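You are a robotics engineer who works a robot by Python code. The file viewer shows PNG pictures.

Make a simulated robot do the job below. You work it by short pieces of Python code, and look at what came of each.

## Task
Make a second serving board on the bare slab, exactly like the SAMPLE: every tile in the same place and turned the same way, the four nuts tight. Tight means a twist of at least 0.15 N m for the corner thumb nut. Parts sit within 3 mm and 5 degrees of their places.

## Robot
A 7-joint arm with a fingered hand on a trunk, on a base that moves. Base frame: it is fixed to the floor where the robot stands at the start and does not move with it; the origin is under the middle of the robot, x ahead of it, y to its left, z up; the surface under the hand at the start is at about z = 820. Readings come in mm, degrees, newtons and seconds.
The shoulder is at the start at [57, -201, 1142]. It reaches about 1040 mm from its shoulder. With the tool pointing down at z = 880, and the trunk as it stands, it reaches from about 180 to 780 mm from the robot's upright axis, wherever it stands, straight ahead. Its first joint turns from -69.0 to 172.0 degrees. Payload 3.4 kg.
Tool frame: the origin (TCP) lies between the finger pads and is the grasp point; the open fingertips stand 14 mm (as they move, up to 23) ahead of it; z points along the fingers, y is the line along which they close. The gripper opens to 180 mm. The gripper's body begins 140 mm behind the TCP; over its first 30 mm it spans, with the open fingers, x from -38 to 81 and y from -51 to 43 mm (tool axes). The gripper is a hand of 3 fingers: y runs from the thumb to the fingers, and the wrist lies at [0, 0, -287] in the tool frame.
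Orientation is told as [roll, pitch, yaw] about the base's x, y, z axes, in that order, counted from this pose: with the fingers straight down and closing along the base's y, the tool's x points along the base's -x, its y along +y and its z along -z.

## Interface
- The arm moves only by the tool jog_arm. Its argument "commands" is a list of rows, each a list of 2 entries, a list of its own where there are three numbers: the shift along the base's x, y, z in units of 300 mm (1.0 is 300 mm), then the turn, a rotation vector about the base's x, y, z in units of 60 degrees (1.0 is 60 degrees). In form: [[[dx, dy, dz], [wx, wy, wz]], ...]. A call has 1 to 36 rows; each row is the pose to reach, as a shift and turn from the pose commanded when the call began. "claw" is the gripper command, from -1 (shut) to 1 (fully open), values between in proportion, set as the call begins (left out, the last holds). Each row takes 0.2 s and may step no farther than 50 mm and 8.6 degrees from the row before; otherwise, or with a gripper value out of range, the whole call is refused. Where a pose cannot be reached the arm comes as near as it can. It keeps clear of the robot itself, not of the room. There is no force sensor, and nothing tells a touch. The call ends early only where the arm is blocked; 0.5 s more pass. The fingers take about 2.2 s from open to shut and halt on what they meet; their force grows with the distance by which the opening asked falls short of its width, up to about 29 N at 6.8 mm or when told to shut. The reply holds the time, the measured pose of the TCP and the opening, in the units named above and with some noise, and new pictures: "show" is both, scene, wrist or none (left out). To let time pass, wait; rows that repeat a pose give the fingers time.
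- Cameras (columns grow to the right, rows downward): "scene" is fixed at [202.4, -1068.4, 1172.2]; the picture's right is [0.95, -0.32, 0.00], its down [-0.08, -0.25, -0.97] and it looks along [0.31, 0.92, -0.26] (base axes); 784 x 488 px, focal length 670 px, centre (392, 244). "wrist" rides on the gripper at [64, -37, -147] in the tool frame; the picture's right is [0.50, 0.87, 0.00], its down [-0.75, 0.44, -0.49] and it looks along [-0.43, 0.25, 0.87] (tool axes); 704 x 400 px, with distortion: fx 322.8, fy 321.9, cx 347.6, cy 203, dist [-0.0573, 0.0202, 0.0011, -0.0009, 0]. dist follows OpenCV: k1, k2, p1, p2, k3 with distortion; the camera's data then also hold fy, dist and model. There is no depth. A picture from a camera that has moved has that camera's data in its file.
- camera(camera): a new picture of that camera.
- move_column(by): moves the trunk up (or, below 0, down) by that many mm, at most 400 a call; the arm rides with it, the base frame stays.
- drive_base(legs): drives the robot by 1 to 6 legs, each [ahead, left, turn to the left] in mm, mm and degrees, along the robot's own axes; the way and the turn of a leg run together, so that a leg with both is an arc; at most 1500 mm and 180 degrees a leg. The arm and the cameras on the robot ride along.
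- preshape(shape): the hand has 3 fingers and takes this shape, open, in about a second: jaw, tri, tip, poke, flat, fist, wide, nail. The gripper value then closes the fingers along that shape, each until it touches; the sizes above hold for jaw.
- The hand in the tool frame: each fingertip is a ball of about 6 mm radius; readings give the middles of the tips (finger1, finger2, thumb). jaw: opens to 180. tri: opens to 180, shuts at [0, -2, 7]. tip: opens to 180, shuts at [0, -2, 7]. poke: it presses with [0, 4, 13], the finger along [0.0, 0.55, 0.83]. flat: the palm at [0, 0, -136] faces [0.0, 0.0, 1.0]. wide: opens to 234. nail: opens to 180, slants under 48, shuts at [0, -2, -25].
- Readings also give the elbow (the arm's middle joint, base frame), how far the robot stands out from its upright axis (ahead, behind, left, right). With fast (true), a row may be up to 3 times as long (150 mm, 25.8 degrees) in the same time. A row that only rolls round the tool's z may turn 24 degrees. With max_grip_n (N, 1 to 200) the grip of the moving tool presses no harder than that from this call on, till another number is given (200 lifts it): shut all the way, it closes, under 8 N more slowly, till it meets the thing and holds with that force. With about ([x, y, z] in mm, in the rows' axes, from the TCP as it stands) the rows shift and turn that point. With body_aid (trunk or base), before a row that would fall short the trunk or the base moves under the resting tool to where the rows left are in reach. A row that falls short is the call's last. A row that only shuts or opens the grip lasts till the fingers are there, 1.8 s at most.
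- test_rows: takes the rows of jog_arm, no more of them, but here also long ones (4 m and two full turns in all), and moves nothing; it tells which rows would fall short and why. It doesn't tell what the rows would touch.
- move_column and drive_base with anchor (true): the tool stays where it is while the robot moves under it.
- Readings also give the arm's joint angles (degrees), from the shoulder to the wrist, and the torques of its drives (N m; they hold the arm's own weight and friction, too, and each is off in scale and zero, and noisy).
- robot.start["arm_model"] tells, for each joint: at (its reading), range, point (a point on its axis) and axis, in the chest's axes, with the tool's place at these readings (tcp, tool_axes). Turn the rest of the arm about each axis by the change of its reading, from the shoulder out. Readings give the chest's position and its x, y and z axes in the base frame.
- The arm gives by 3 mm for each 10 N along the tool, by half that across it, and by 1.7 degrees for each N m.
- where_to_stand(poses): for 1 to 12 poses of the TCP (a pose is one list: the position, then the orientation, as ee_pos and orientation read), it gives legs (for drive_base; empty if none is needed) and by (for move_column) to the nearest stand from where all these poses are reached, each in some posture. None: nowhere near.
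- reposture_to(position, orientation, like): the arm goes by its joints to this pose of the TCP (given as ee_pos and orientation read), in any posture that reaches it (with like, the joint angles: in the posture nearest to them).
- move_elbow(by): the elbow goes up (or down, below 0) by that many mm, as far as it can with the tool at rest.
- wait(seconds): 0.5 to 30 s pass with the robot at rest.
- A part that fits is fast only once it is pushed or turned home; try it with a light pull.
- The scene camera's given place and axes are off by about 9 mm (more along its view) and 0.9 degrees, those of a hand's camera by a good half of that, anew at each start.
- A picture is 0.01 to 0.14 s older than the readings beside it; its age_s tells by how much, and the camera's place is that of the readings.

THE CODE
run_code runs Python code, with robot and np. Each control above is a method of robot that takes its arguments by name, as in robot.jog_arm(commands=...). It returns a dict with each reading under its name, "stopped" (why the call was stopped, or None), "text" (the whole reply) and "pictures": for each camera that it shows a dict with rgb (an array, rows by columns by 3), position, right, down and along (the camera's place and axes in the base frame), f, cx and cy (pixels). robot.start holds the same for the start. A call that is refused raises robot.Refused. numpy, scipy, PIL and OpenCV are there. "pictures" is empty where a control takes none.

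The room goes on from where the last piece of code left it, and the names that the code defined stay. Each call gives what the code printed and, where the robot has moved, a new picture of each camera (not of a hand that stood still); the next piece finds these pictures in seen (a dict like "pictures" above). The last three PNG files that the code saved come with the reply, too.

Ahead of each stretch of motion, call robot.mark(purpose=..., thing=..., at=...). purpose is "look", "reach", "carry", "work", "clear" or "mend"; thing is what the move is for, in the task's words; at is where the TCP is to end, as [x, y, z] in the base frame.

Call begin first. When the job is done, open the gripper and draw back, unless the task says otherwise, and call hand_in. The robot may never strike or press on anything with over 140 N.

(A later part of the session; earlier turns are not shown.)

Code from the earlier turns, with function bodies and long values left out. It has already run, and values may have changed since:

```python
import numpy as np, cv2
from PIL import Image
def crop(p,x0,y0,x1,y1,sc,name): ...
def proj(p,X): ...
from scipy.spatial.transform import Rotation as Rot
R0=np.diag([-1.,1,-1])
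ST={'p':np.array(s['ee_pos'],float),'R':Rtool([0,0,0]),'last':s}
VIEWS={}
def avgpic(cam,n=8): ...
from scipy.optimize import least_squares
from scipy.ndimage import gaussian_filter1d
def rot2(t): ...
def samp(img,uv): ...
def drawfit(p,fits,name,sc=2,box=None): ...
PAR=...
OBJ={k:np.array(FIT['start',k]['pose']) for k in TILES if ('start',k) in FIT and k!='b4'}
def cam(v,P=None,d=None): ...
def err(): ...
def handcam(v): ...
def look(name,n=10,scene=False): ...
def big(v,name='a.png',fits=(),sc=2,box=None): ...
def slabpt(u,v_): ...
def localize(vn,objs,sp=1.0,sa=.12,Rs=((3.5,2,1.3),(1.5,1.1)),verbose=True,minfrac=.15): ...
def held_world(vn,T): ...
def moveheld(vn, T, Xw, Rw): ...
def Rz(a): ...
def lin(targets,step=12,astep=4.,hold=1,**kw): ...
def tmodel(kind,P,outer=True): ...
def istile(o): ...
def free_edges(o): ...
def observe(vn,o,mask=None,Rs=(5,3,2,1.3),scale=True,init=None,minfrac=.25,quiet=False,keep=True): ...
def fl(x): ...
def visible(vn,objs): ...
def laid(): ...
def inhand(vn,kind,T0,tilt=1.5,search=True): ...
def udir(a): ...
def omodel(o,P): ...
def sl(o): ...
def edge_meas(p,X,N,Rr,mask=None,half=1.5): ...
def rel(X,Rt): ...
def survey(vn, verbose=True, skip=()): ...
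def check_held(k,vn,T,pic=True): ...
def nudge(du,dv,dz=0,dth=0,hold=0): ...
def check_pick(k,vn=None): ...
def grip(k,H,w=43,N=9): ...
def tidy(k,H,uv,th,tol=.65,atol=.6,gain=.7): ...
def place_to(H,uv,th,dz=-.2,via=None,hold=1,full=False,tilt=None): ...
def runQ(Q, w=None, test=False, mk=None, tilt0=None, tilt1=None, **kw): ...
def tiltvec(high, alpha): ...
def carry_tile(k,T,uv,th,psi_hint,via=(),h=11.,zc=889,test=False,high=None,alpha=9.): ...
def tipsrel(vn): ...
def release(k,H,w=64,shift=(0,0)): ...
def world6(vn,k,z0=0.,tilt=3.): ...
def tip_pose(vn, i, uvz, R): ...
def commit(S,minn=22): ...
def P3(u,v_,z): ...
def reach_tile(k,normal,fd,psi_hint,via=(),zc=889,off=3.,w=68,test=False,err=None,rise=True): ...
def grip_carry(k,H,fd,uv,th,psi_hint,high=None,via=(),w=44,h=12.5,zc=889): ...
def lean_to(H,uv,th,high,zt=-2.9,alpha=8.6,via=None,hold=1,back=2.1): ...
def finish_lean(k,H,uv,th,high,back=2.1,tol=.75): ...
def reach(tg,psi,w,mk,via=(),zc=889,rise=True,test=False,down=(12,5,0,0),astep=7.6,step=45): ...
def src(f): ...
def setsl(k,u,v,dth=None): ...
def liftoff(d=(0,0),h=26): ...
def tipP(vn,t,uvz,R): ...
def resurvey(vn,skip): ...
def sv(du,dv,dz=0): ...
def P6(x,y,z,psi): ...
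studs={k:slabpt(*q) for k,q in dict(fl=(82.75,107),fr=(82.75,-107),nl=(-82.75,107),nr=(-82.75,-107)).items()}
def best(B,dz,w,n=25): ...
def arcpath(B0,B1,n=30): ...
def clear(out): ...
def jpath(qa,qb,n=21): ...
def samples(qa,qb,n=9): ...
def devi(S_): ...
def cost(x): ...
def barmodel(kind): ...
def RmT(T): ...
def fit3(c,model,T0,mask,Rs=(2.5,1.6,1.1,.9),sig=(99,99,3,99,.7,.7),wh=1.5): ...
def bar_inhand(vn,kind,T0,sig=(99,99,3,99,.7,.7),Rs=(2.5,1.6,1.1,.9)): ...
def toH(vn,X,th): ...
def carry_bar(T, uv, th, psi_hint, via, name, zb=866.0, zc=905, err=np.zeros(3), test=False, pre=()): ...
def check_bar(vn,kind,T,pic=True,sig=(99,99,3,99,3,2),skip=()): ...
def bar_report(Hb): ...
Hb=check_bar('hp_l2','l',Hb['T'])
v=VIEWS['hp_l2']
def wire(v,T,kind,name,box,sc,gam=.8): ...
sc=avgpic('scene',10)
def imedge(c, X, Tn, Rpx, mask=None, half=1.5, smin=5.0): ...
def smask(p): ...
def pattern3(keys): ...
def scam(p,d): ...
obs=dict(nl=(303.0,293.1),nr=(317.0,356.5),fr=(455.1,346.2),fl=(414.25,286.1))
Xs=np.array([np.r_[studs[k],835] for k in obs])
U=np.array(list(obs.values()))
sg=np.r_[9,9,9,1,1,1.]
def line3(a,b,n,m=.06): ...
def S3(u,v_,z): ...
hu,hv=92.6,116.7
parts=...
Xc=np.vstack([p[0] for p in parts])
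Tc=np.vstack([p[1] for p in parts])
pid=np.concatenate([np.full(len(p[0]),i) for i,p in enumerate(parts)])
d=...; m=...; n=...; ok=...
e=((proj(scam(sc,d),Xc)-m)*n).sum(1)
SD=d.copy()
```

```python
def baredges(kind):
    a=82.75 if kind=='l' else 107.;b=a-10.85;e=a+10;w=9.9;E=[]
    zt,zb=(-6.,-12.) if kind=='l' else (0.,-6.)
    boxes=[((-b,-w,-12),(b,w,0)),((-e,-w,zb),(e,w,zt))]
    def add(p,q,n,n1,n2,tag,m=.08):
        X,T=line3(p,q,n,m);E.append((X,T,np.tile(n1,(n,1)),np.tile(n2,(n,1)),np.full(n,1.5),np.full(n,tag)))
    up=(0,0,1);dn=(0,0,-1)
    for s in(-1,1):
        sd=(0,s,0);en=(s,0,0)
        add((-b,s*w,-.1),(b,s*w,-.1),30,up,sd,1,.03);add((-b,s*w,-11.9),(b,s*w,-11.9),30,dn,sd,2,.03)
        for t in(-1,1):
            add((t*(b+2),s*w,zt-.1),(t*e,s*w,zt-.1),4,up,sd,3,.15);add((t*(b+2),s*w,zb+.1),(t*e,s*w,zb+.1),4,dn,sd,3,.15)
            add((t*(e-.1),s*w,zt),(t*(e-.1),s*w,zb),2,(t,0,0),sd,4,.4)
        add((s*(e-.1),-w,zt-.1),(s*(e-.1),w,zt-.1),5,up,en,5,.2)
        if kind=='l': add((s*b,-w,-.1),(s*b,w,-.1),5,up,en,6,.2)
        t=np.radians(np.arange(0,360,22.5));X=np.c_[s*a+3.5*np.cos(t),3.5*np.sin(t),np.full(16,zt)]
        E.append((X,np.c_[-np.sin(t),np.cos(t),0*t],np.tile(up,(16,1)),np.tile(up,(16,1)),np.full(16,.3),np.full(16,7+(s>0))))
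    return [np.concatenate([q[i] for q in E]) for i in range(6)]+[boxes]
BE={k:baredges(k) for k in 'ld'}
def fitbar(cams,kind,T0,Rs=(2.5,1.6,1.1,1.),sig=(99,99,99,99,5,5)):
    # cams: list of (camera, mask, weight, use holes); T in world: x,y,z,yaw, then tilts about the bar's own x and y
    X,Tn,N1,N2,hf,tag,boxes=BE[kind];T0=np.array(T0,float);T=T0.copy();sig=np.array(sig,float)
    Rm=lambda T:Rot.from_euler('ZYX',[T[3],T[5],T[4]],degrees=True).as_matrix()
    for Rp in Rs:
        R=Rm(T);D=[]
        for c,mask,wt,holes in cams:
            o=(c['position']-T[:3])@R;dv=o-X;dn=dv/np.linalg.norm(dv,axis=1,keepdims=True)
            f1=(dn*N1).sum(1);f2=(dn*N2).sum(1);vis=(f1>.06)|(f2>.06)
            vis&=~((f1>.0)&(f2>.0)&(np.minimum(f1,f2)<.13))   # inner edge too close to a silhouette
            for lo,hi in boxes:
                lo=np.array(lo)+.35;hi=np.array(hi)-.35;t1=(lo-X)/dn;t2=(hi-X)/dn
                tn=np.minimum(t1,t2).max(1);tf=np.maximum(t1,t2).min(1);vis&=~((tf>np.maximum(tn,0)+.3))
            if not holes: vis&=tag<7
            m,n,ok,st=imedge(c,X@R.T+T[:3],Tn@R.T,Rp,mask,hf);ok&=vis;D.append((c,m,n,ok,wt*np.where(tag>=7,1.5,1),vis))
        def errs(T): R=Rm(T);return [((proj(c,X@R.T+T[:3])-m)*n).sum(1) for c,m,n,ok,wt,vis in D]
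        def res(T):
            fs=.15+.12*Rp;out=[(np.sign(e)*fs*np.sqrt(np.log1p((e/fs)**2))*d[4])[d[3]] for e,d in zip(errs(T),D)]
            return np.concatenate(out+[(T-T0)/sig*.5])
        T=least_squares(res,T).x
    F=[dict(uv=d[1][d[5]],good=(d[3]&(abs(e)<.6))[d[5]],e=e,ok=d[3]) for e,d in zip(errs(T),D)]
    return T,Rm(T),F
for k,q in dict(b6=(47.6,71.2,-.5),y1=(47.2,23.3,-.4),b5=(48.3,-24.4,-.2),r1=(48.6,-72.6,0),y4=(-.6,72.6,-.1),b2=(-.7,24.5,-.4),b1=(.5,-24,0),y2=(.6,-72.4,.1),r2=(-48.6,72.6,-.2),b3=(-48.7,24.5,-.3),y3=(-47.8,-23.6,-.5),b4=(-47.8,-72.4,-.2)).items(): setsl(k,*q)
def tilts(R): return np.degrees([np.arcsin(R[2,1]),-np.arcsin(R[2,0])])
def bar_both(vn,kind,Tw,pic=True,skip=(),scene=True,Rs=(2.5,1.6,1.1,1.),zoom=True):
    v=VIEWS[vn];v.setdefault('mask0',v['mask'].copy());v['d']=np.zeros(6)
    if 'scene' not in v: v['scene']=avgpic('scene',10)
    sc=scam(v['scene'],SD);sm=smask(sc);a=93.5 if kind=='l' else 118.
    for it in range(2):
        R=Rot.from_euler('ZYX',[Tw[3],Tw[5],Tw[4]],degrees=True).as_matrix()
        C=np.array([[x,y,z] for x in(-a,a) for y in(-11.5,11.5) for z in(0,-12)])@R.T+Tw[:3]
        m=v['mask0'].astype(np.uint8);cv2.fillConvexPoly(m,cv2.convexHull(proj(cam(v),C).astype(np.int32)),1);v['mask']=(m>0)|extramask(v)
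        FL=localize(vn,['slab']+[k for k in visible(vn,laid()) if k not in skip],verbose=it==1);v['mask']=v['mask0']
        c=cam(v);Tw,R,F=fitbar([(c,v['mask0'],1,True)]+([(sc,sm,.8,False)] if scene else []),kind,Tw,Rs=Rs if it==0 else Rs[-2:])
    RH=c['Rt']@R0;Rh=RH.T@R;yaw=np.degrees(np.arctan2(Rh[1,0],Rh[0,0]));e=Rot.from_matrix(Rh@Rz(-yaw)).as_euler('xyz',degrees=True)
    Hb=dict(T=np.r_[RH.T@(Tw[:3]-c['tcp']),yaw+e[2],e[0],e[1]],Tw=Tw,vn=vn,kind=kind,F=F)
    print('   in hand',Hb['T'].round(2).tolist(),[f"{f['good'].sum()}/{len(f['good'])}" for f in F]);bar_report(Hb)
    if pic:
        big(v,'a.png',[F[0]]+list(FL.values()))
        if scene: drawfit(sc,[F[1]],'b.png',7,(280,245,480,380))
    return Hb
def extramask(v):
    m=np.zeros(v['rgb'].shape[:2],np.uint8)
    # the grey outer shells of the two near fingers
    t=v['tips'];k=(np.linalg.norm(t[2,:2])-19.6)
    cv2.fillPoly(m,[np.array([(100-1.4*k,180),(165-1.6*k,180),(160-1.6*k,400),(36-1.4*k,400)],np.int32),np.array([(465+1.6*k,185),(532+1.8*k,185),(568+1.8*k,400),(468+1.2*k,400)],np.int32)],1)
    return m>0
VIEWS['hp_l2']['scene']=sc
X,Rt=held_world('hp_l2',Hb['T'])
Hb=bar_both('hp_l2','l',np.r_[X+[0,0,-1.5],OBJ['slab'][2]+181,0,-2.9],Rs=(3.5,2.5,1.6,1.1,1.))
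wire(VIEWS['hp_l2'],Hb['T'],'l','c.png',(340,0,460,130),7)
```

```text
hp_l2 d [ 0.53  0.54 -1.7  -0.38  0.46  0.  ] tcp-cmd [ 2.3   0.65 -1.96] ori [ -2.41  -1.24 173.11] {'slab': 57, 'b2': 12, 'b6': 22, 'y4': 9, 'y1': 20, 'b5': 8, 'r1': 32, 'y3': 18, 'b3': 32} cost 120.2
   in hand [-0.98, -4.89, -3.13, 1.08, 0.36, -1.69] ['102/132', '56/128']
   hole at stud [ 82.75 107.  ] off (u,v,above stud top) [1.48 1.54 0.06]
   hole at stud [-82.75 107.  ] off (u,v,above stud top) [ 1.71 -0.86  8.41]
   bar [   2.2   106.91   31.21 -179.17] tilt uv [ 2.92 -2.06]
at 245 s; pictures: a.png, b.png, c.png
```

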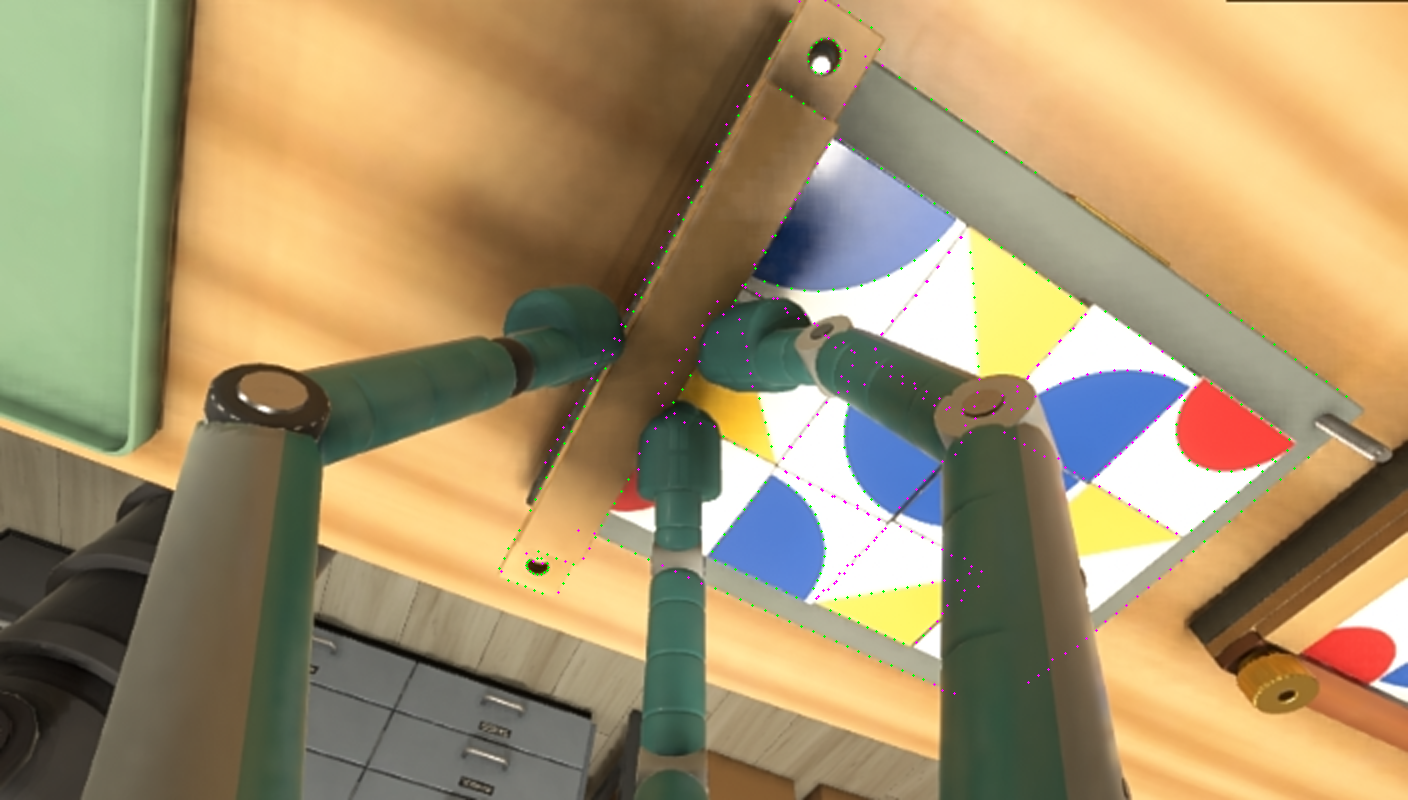

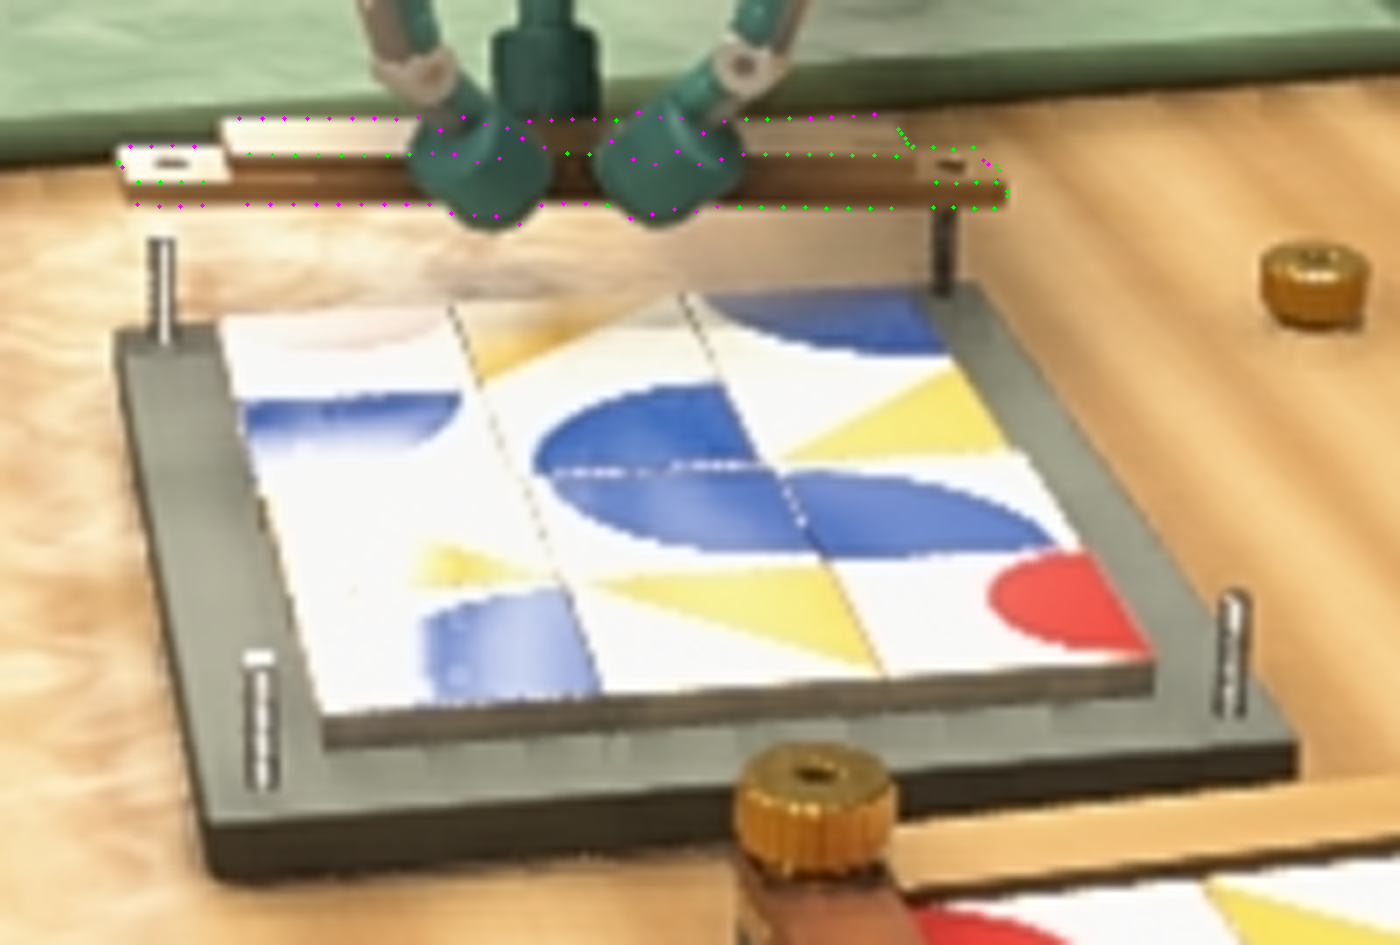

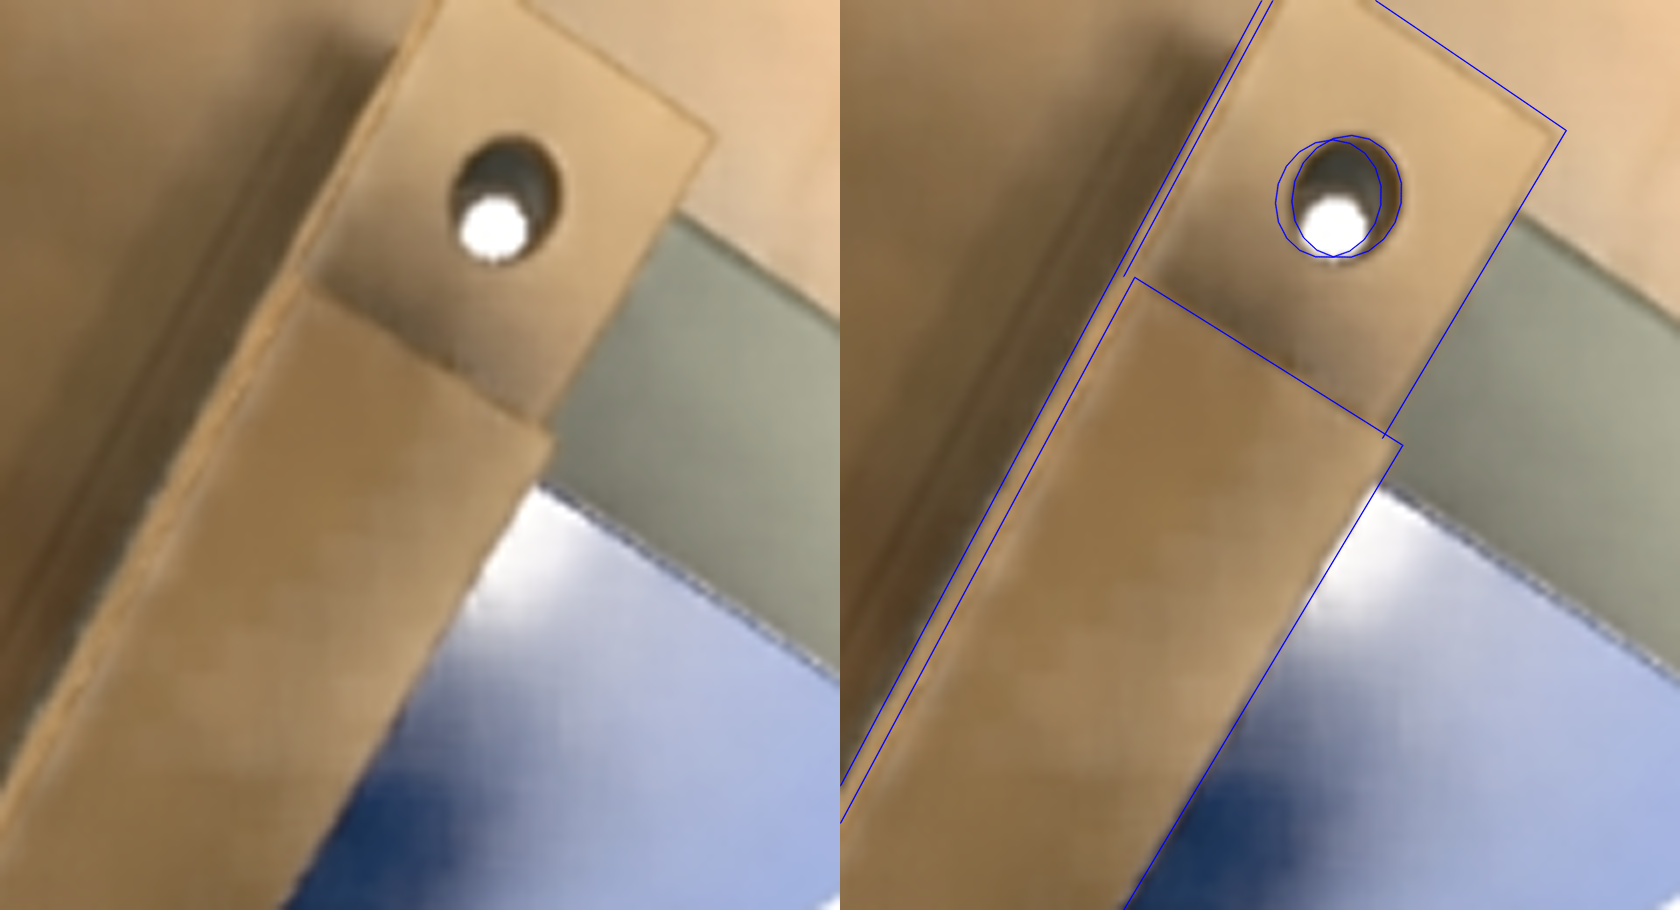

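```python
def bar_goal(Hb,uv,th,h,pitch=0.,roll=0.):
    # h: height of the tabs' underside, at the bar's middle, above the stud tips; pitch about the bar's own y (+ lowers its +x end)
    Rw=Rot.from_euler('ZYX',[OBJ['slab'][2]+th,pitch,roll],degrees=True).as_matrix();zu=-12. if Hb['kind']=='l' else -6.
    X=np.r_[slabpt(*uv),858+h]-Rw@[0,0,zu]
    return moveheld(Hb['vn'],Hb['T'],X,Rw),np.r_[X,OBJ['slab'][2]+th,roll,pitch]
def see_bar(vn,Hb,**kw):
    v=look(vn,12);X,Rt=held_world(vn,Hb['T']);e=Rot.from_matrix(Rt).as_euler('ZYX',degrees=True)
    v['d']=VIEWS[Hb['vn']]['d']*np.r_[0,0,0,1,1,1];localize(vn,['slab'],verbose=False);X,Rt=held_world(vn,Hb['T']);e=Rot.from_matrix(Rt).as_euler('ZYX',degrees=True)
    return bar_both(vn,Hb['kind'],np.r_[X,e[0],e[2],e[1]],**kw)
g,Tw=bar_goal(Hb,(0,107.1),180,3.2,pitch=-1.0)
r=lin([g],step=5,astep=1.6,hold=1)
Hb=see_bar('al_l2',Hb);wire(VIEWS['al_l2'],Hb['T'],'l','c.png',(350,0,460,100),7)
```

```text
t 245.8 ee [447.2, -182.5, 876.0] ori [-0.9, 1.1, 172.3] err [-0.6  0.7 -2.2] w 22.4 stop None
   tips [[10.4, 10.1, 6.6], [-9.6, 9.9, 6.7], [0.3, -19.6, 6.9]] q [100.4, 84.4, 82.1, 115.8, -91.2, -95.6, -14.5] tau [-6.8, -0.08, -10.65, 0.37, -0.7, 0.19, 0.04]
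al_l2 d [ 1.66 -0.   -0.63 -0.27  0.54 -0.02] tcp-cmd [ 1.15  0.47 -2.52] ori [ -0.53   0.59 172.26] {'slab': 57, 'b2': 11, 'b6': 22, 'y1': 23, 'b5': 10, 'r1': 31, 'y3': 18, 'b3': 32} cost 105.0
   in hand [-0.82, -4.72, -2.77, 1.47, 0.83, 0.32] ['90/132', '59/126']
   hole at stud [ 82.75 107.  ] off (u,v,above stud top) [-0.89 -0.01  4.31]
   hole at stud [-82.75 107.  ] off (u,v,above stud top) [-0.87 -0.87  1.71]
   bar [  -1.07  106.63   30.02 -179.7 ] tilt uv [-0.9   0.31]
at 246 s; pictures: scene, wrist, a.png, b.png, c.png
```

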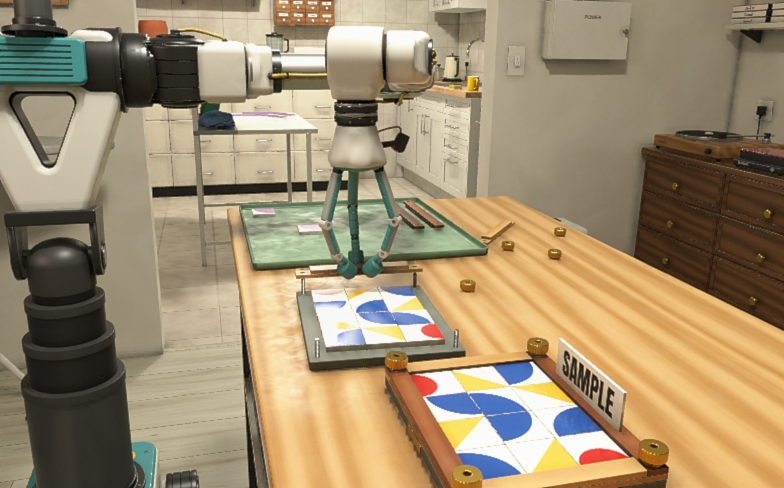

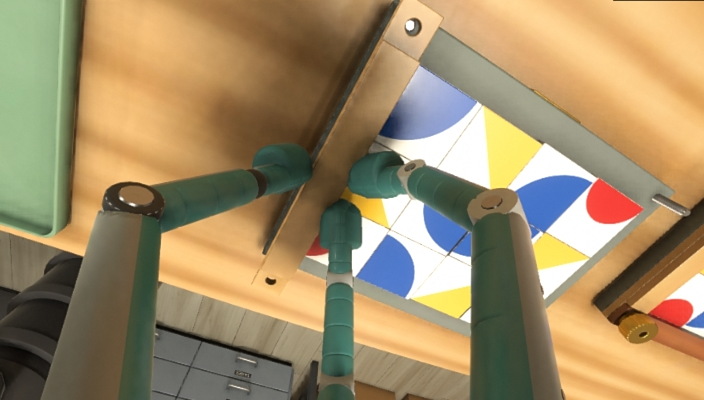

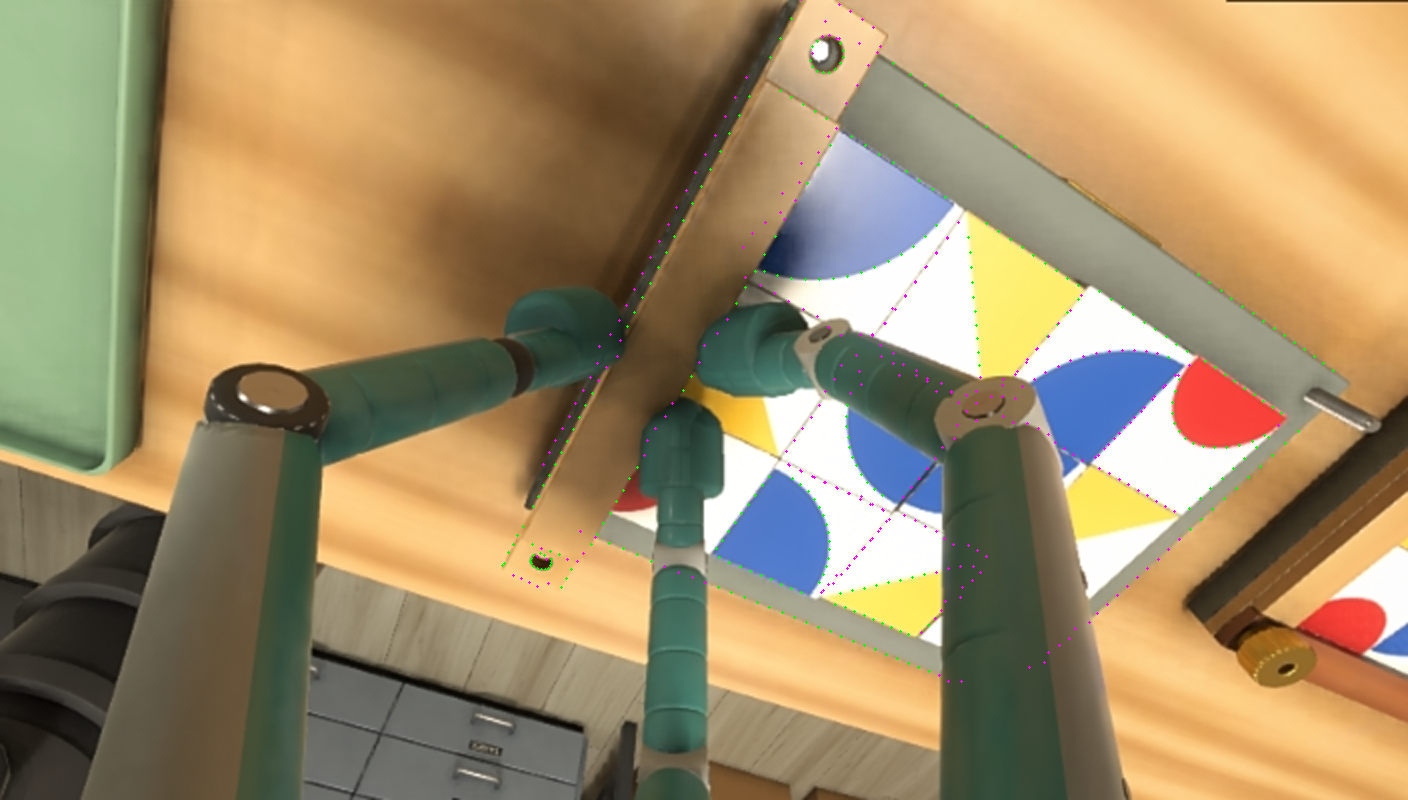

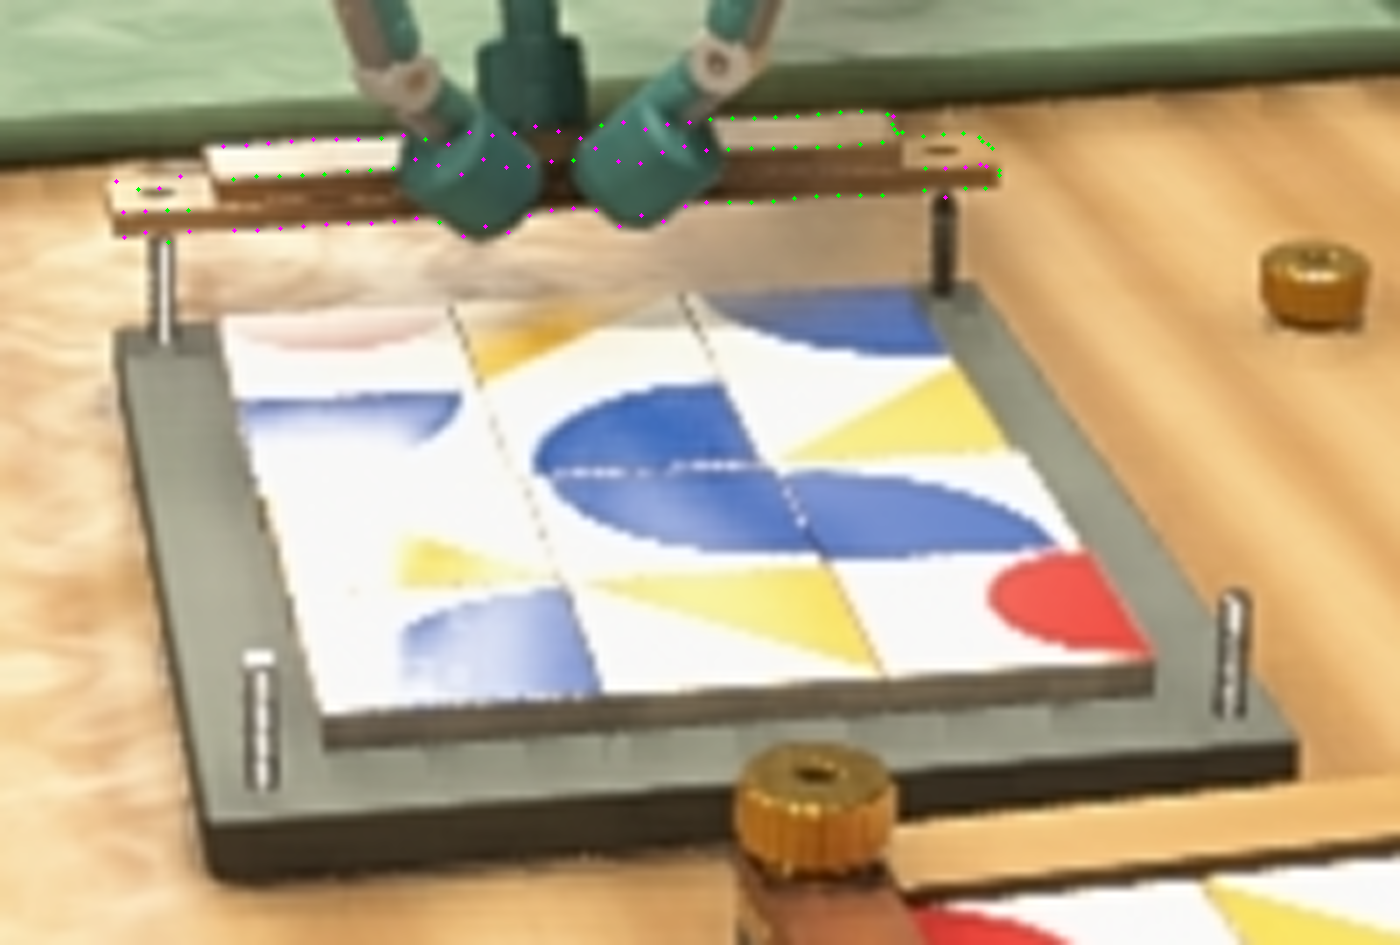

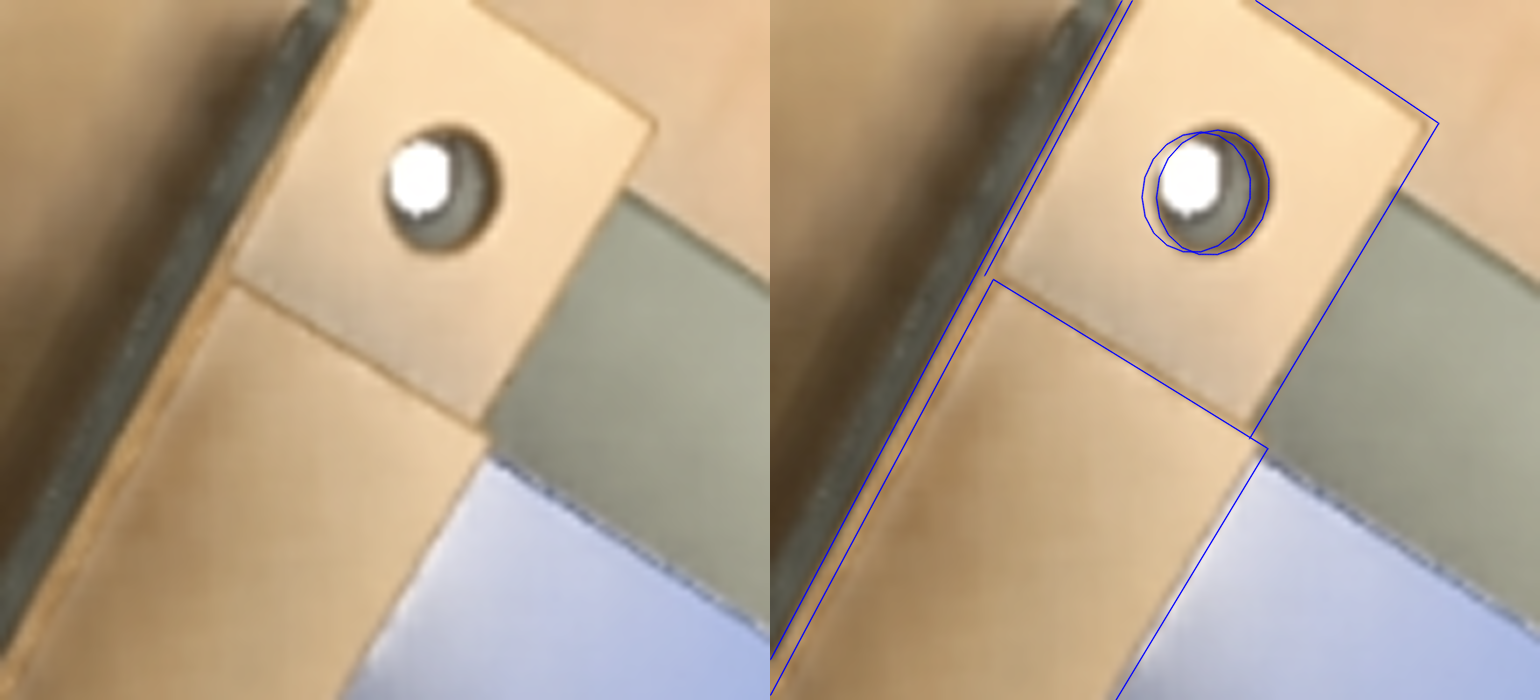

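```python
Hb=bar_both('al_l2','l',Hb['Tw'],pic=False,Rs=(1.6,1.2,1.))
g1,_=bar_goal(Hb,(0,107.05),180,2.0,pitch=0.3);g2,_=bar_goal(Hb,(0,107.05),180,-5.,pitch=0.0)
print(g1[0]-ST['p'],g2[0]-ST['p'])
r=lin([g1,(g1[0],g1[1]),g2],step=2.4,astep=1.6,hold=1)
Hb=see_bar('in_l2',Hb);wire(VIEWS['in_l2'],Hb['T'],'l','c.png',(235,220,345,310),7)
```

```text
al_l2 d [ 1.66 -0.   -0.63 -0.27  0.54 -0.02] tcp-cmd [ 1.15  0.47 -2.52] ori [ -0.53   0.59 172.26] {'slab': 57, 'b2': 11, 'b6': 22, 'y1': 23, 'b5': 10, 'r1': 31, 'y3': 18, 'b3': 32} cost 105.0
   in hand [-0.83, -4.72, -2.76, 1.47, 0.83, 0.32] ['90/132', '59/126']
   hole at stud [ 82.75 107.  ] off (u,v,above stud top) [-0.88 -0.01  4.32]
   hole at stud [-82.75 107.  ] off (u,v,above stud top) [-0.86 -0.87  1.72]
   bar [  -1.06  106.63   30.02 -179.7 ] tilt uv [-0.9   0.32]
[ 1.04390563  0.29455656 -1.03413797] [ 1.12035981  0.28575252 -8.02904339]
t 247.7 ee [450.5, -181.6, 869.6] ori [-1.0, 0.7, 172.2] err [ 1.6  1.3 -0.6] w 23.4 stop None
   tips [[11.6, 10.1, 6.2], [-10.1, 9.6, 5.6], [0.3, -19.6, 6.9]] q [101.1, 84.0, 82.9, 115.4, -91.2, -94.2, -13.7] tau [-5.8, -0.46, -10.34, 1.1, -0.6, 0.15, 0.01]
in_l2 d [ 0.33  0.13 -1.75 -0.19  0.56 -0.01] tcp-cmd [ 1.62  1.08 -2.4 ] ori [-7.0000e-01  8.0000e-02  1.7227e+02] {'slab': 58, 'b2': 12, 'b6': 23, 'y4': 8, 'y1': 20, 'b5': 11, 'r1': 31, 'y3': 17, 'b3': 32, 'r2': 9} cost 120.9
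   in hand [-0.75, -4.47, -3.49, 1.14, 1.13, -1.64] ['87/132', '60/128']
   hole at stud [ 82.75 107.  ] off (u,v,above stud top) [-0.06  0.4  -7.88]
   hole at stud [-82.75 107.  ] off (u,v,above stud top) [ 0.    0.38 -3.34]
   bar [   0.3   107.47   21.39 -179.99] tilt uv [1.57 0.41]
at 248 s; pictures: scene, wrist, a.png, b.png, c.png
```

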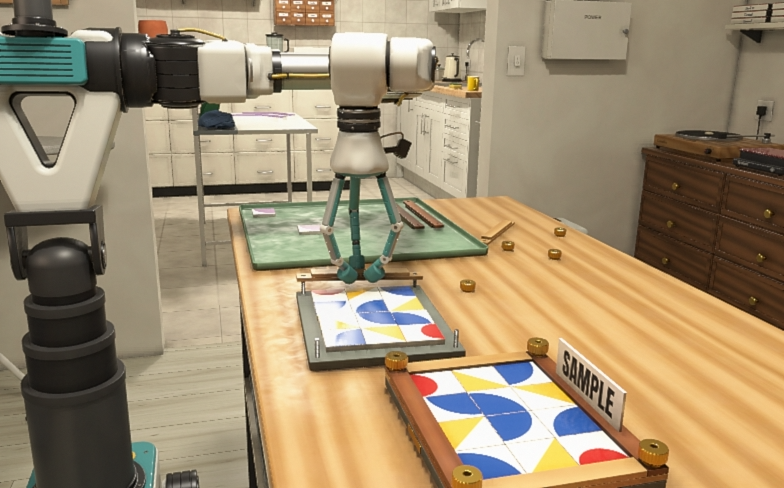

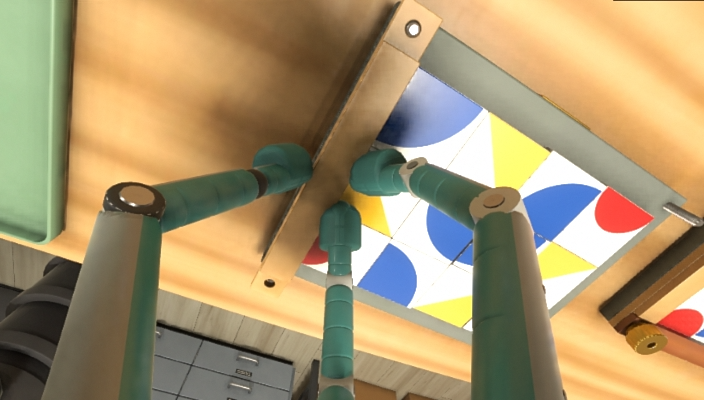

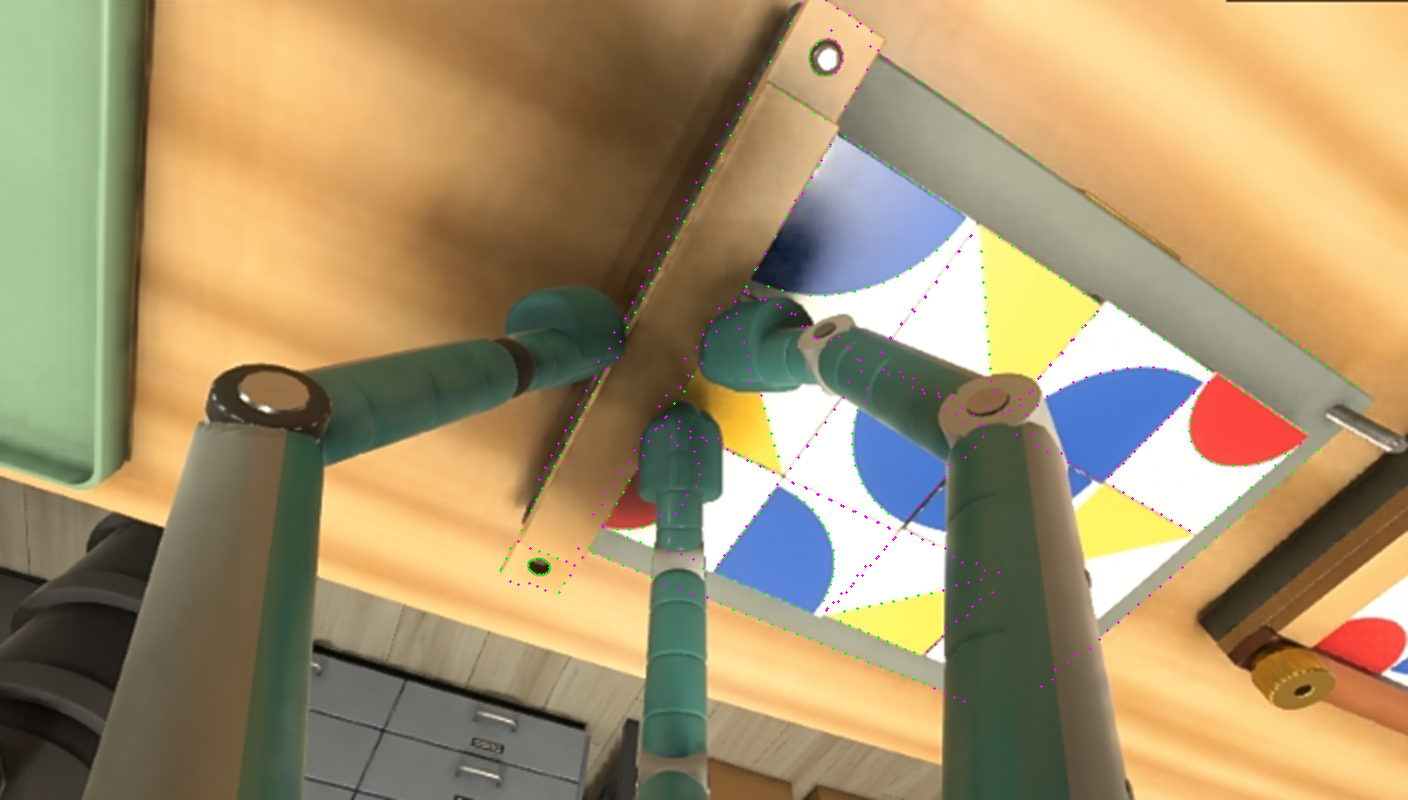

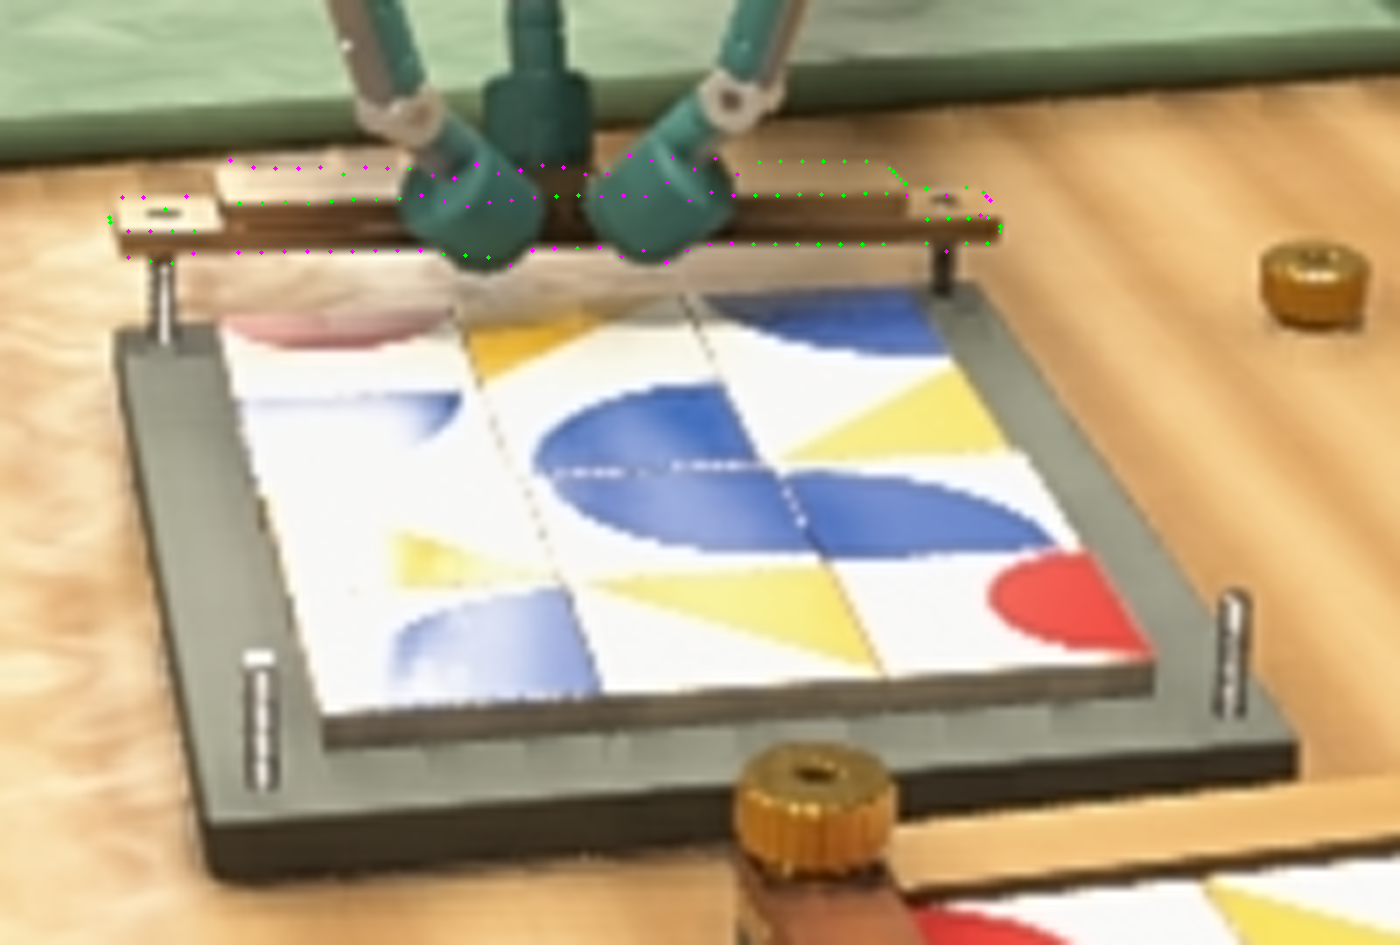

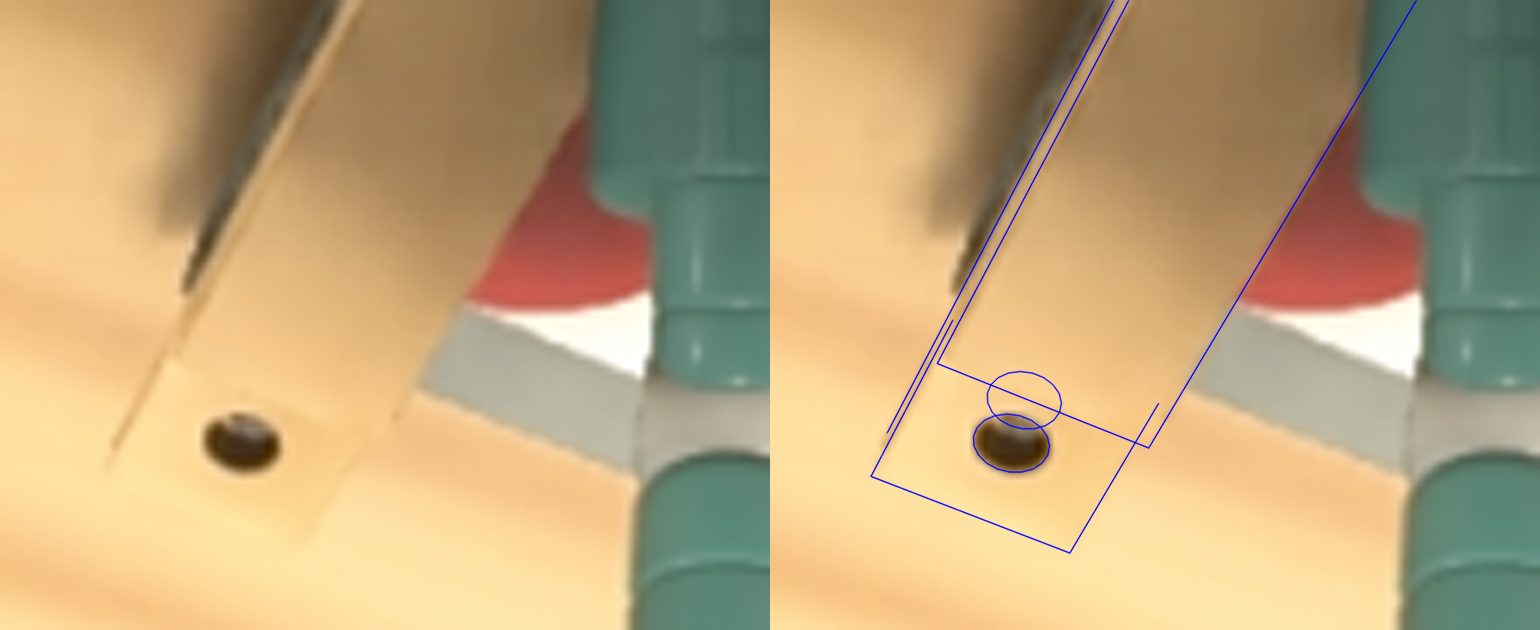

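```python
tipsrel('in_l2')
g2,_=bar_goal(Hb,(0,107.3),180,-16.,pitch=-0.6);print(g2[0]-ST['p'])
r=lin([g2],step=3,astep=1.6,hold=1)
Hb=see_bar('dn_l2',Hb);tipsrel('dn_l2')
```

```text
tip bottoms (u,v,z-zl) [[10.9, 92.7, 12.5], [-10.8, 93.7, 13.1], [0.2, 122.6, 12.2]]
[ -0.2540639   -0.16765967 -10.43289511]
t 249.4 ee [449.4, -184.5, 861.3] ori [-1.3, 1.0, 171.8] err [ 0.8 -1.5  1.5] w 24.7 stop None
   tips [[12.9, 9.8, 5.2], [-11.5, 10.2, 5.7], [0.1, -20.1, 7.0]] q [101.8, 84.6, 83.7, 115.5, -90.2, -93.3, -14.0] tau [-6.54, 0.62, -10.32, 1.06, -0.64, 0.18, 0.02]
dn_l2 d [-0.11  1.14 -2.61 -0.18  0.45 -0.  ] tcp-cmd [ 0.17 -0.19 -1.32] ori [ -1.06   0.59 171.81] {'slab': 60, 'b2': 13, 'b6': 21, 'y4': 10, 'y1': 19, 'b5': 14, 'r1': 31, 'y3': 16, 'b3': 32, 'r2': 8} cost 132.3
   in hand [-1.02, -4.96, -3.56, 1.53, -0.45, -1.69] ['86/132', '70/126']
   hole at stud [ 82.75 107.  ] off (u,v,above stud top) [ -1.11  -0.44 -16.51]
   hole at stud [-82.75 107.  ] off (u,v,above stud top) [ -1.08  -0.25 -13.45]
   bar [ -0.87 106.34  12.02 179.94] tilt uv [ 1.06 -1.53]
tip bottoms (u,v,z-zl) [[10.6, 91.3, 4.2], [-13.8, 91.6, 3.5], [-1.3, 121.6, 2.8]]
at 249 s; pictures: scene, wrist, a.png, b.png
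```

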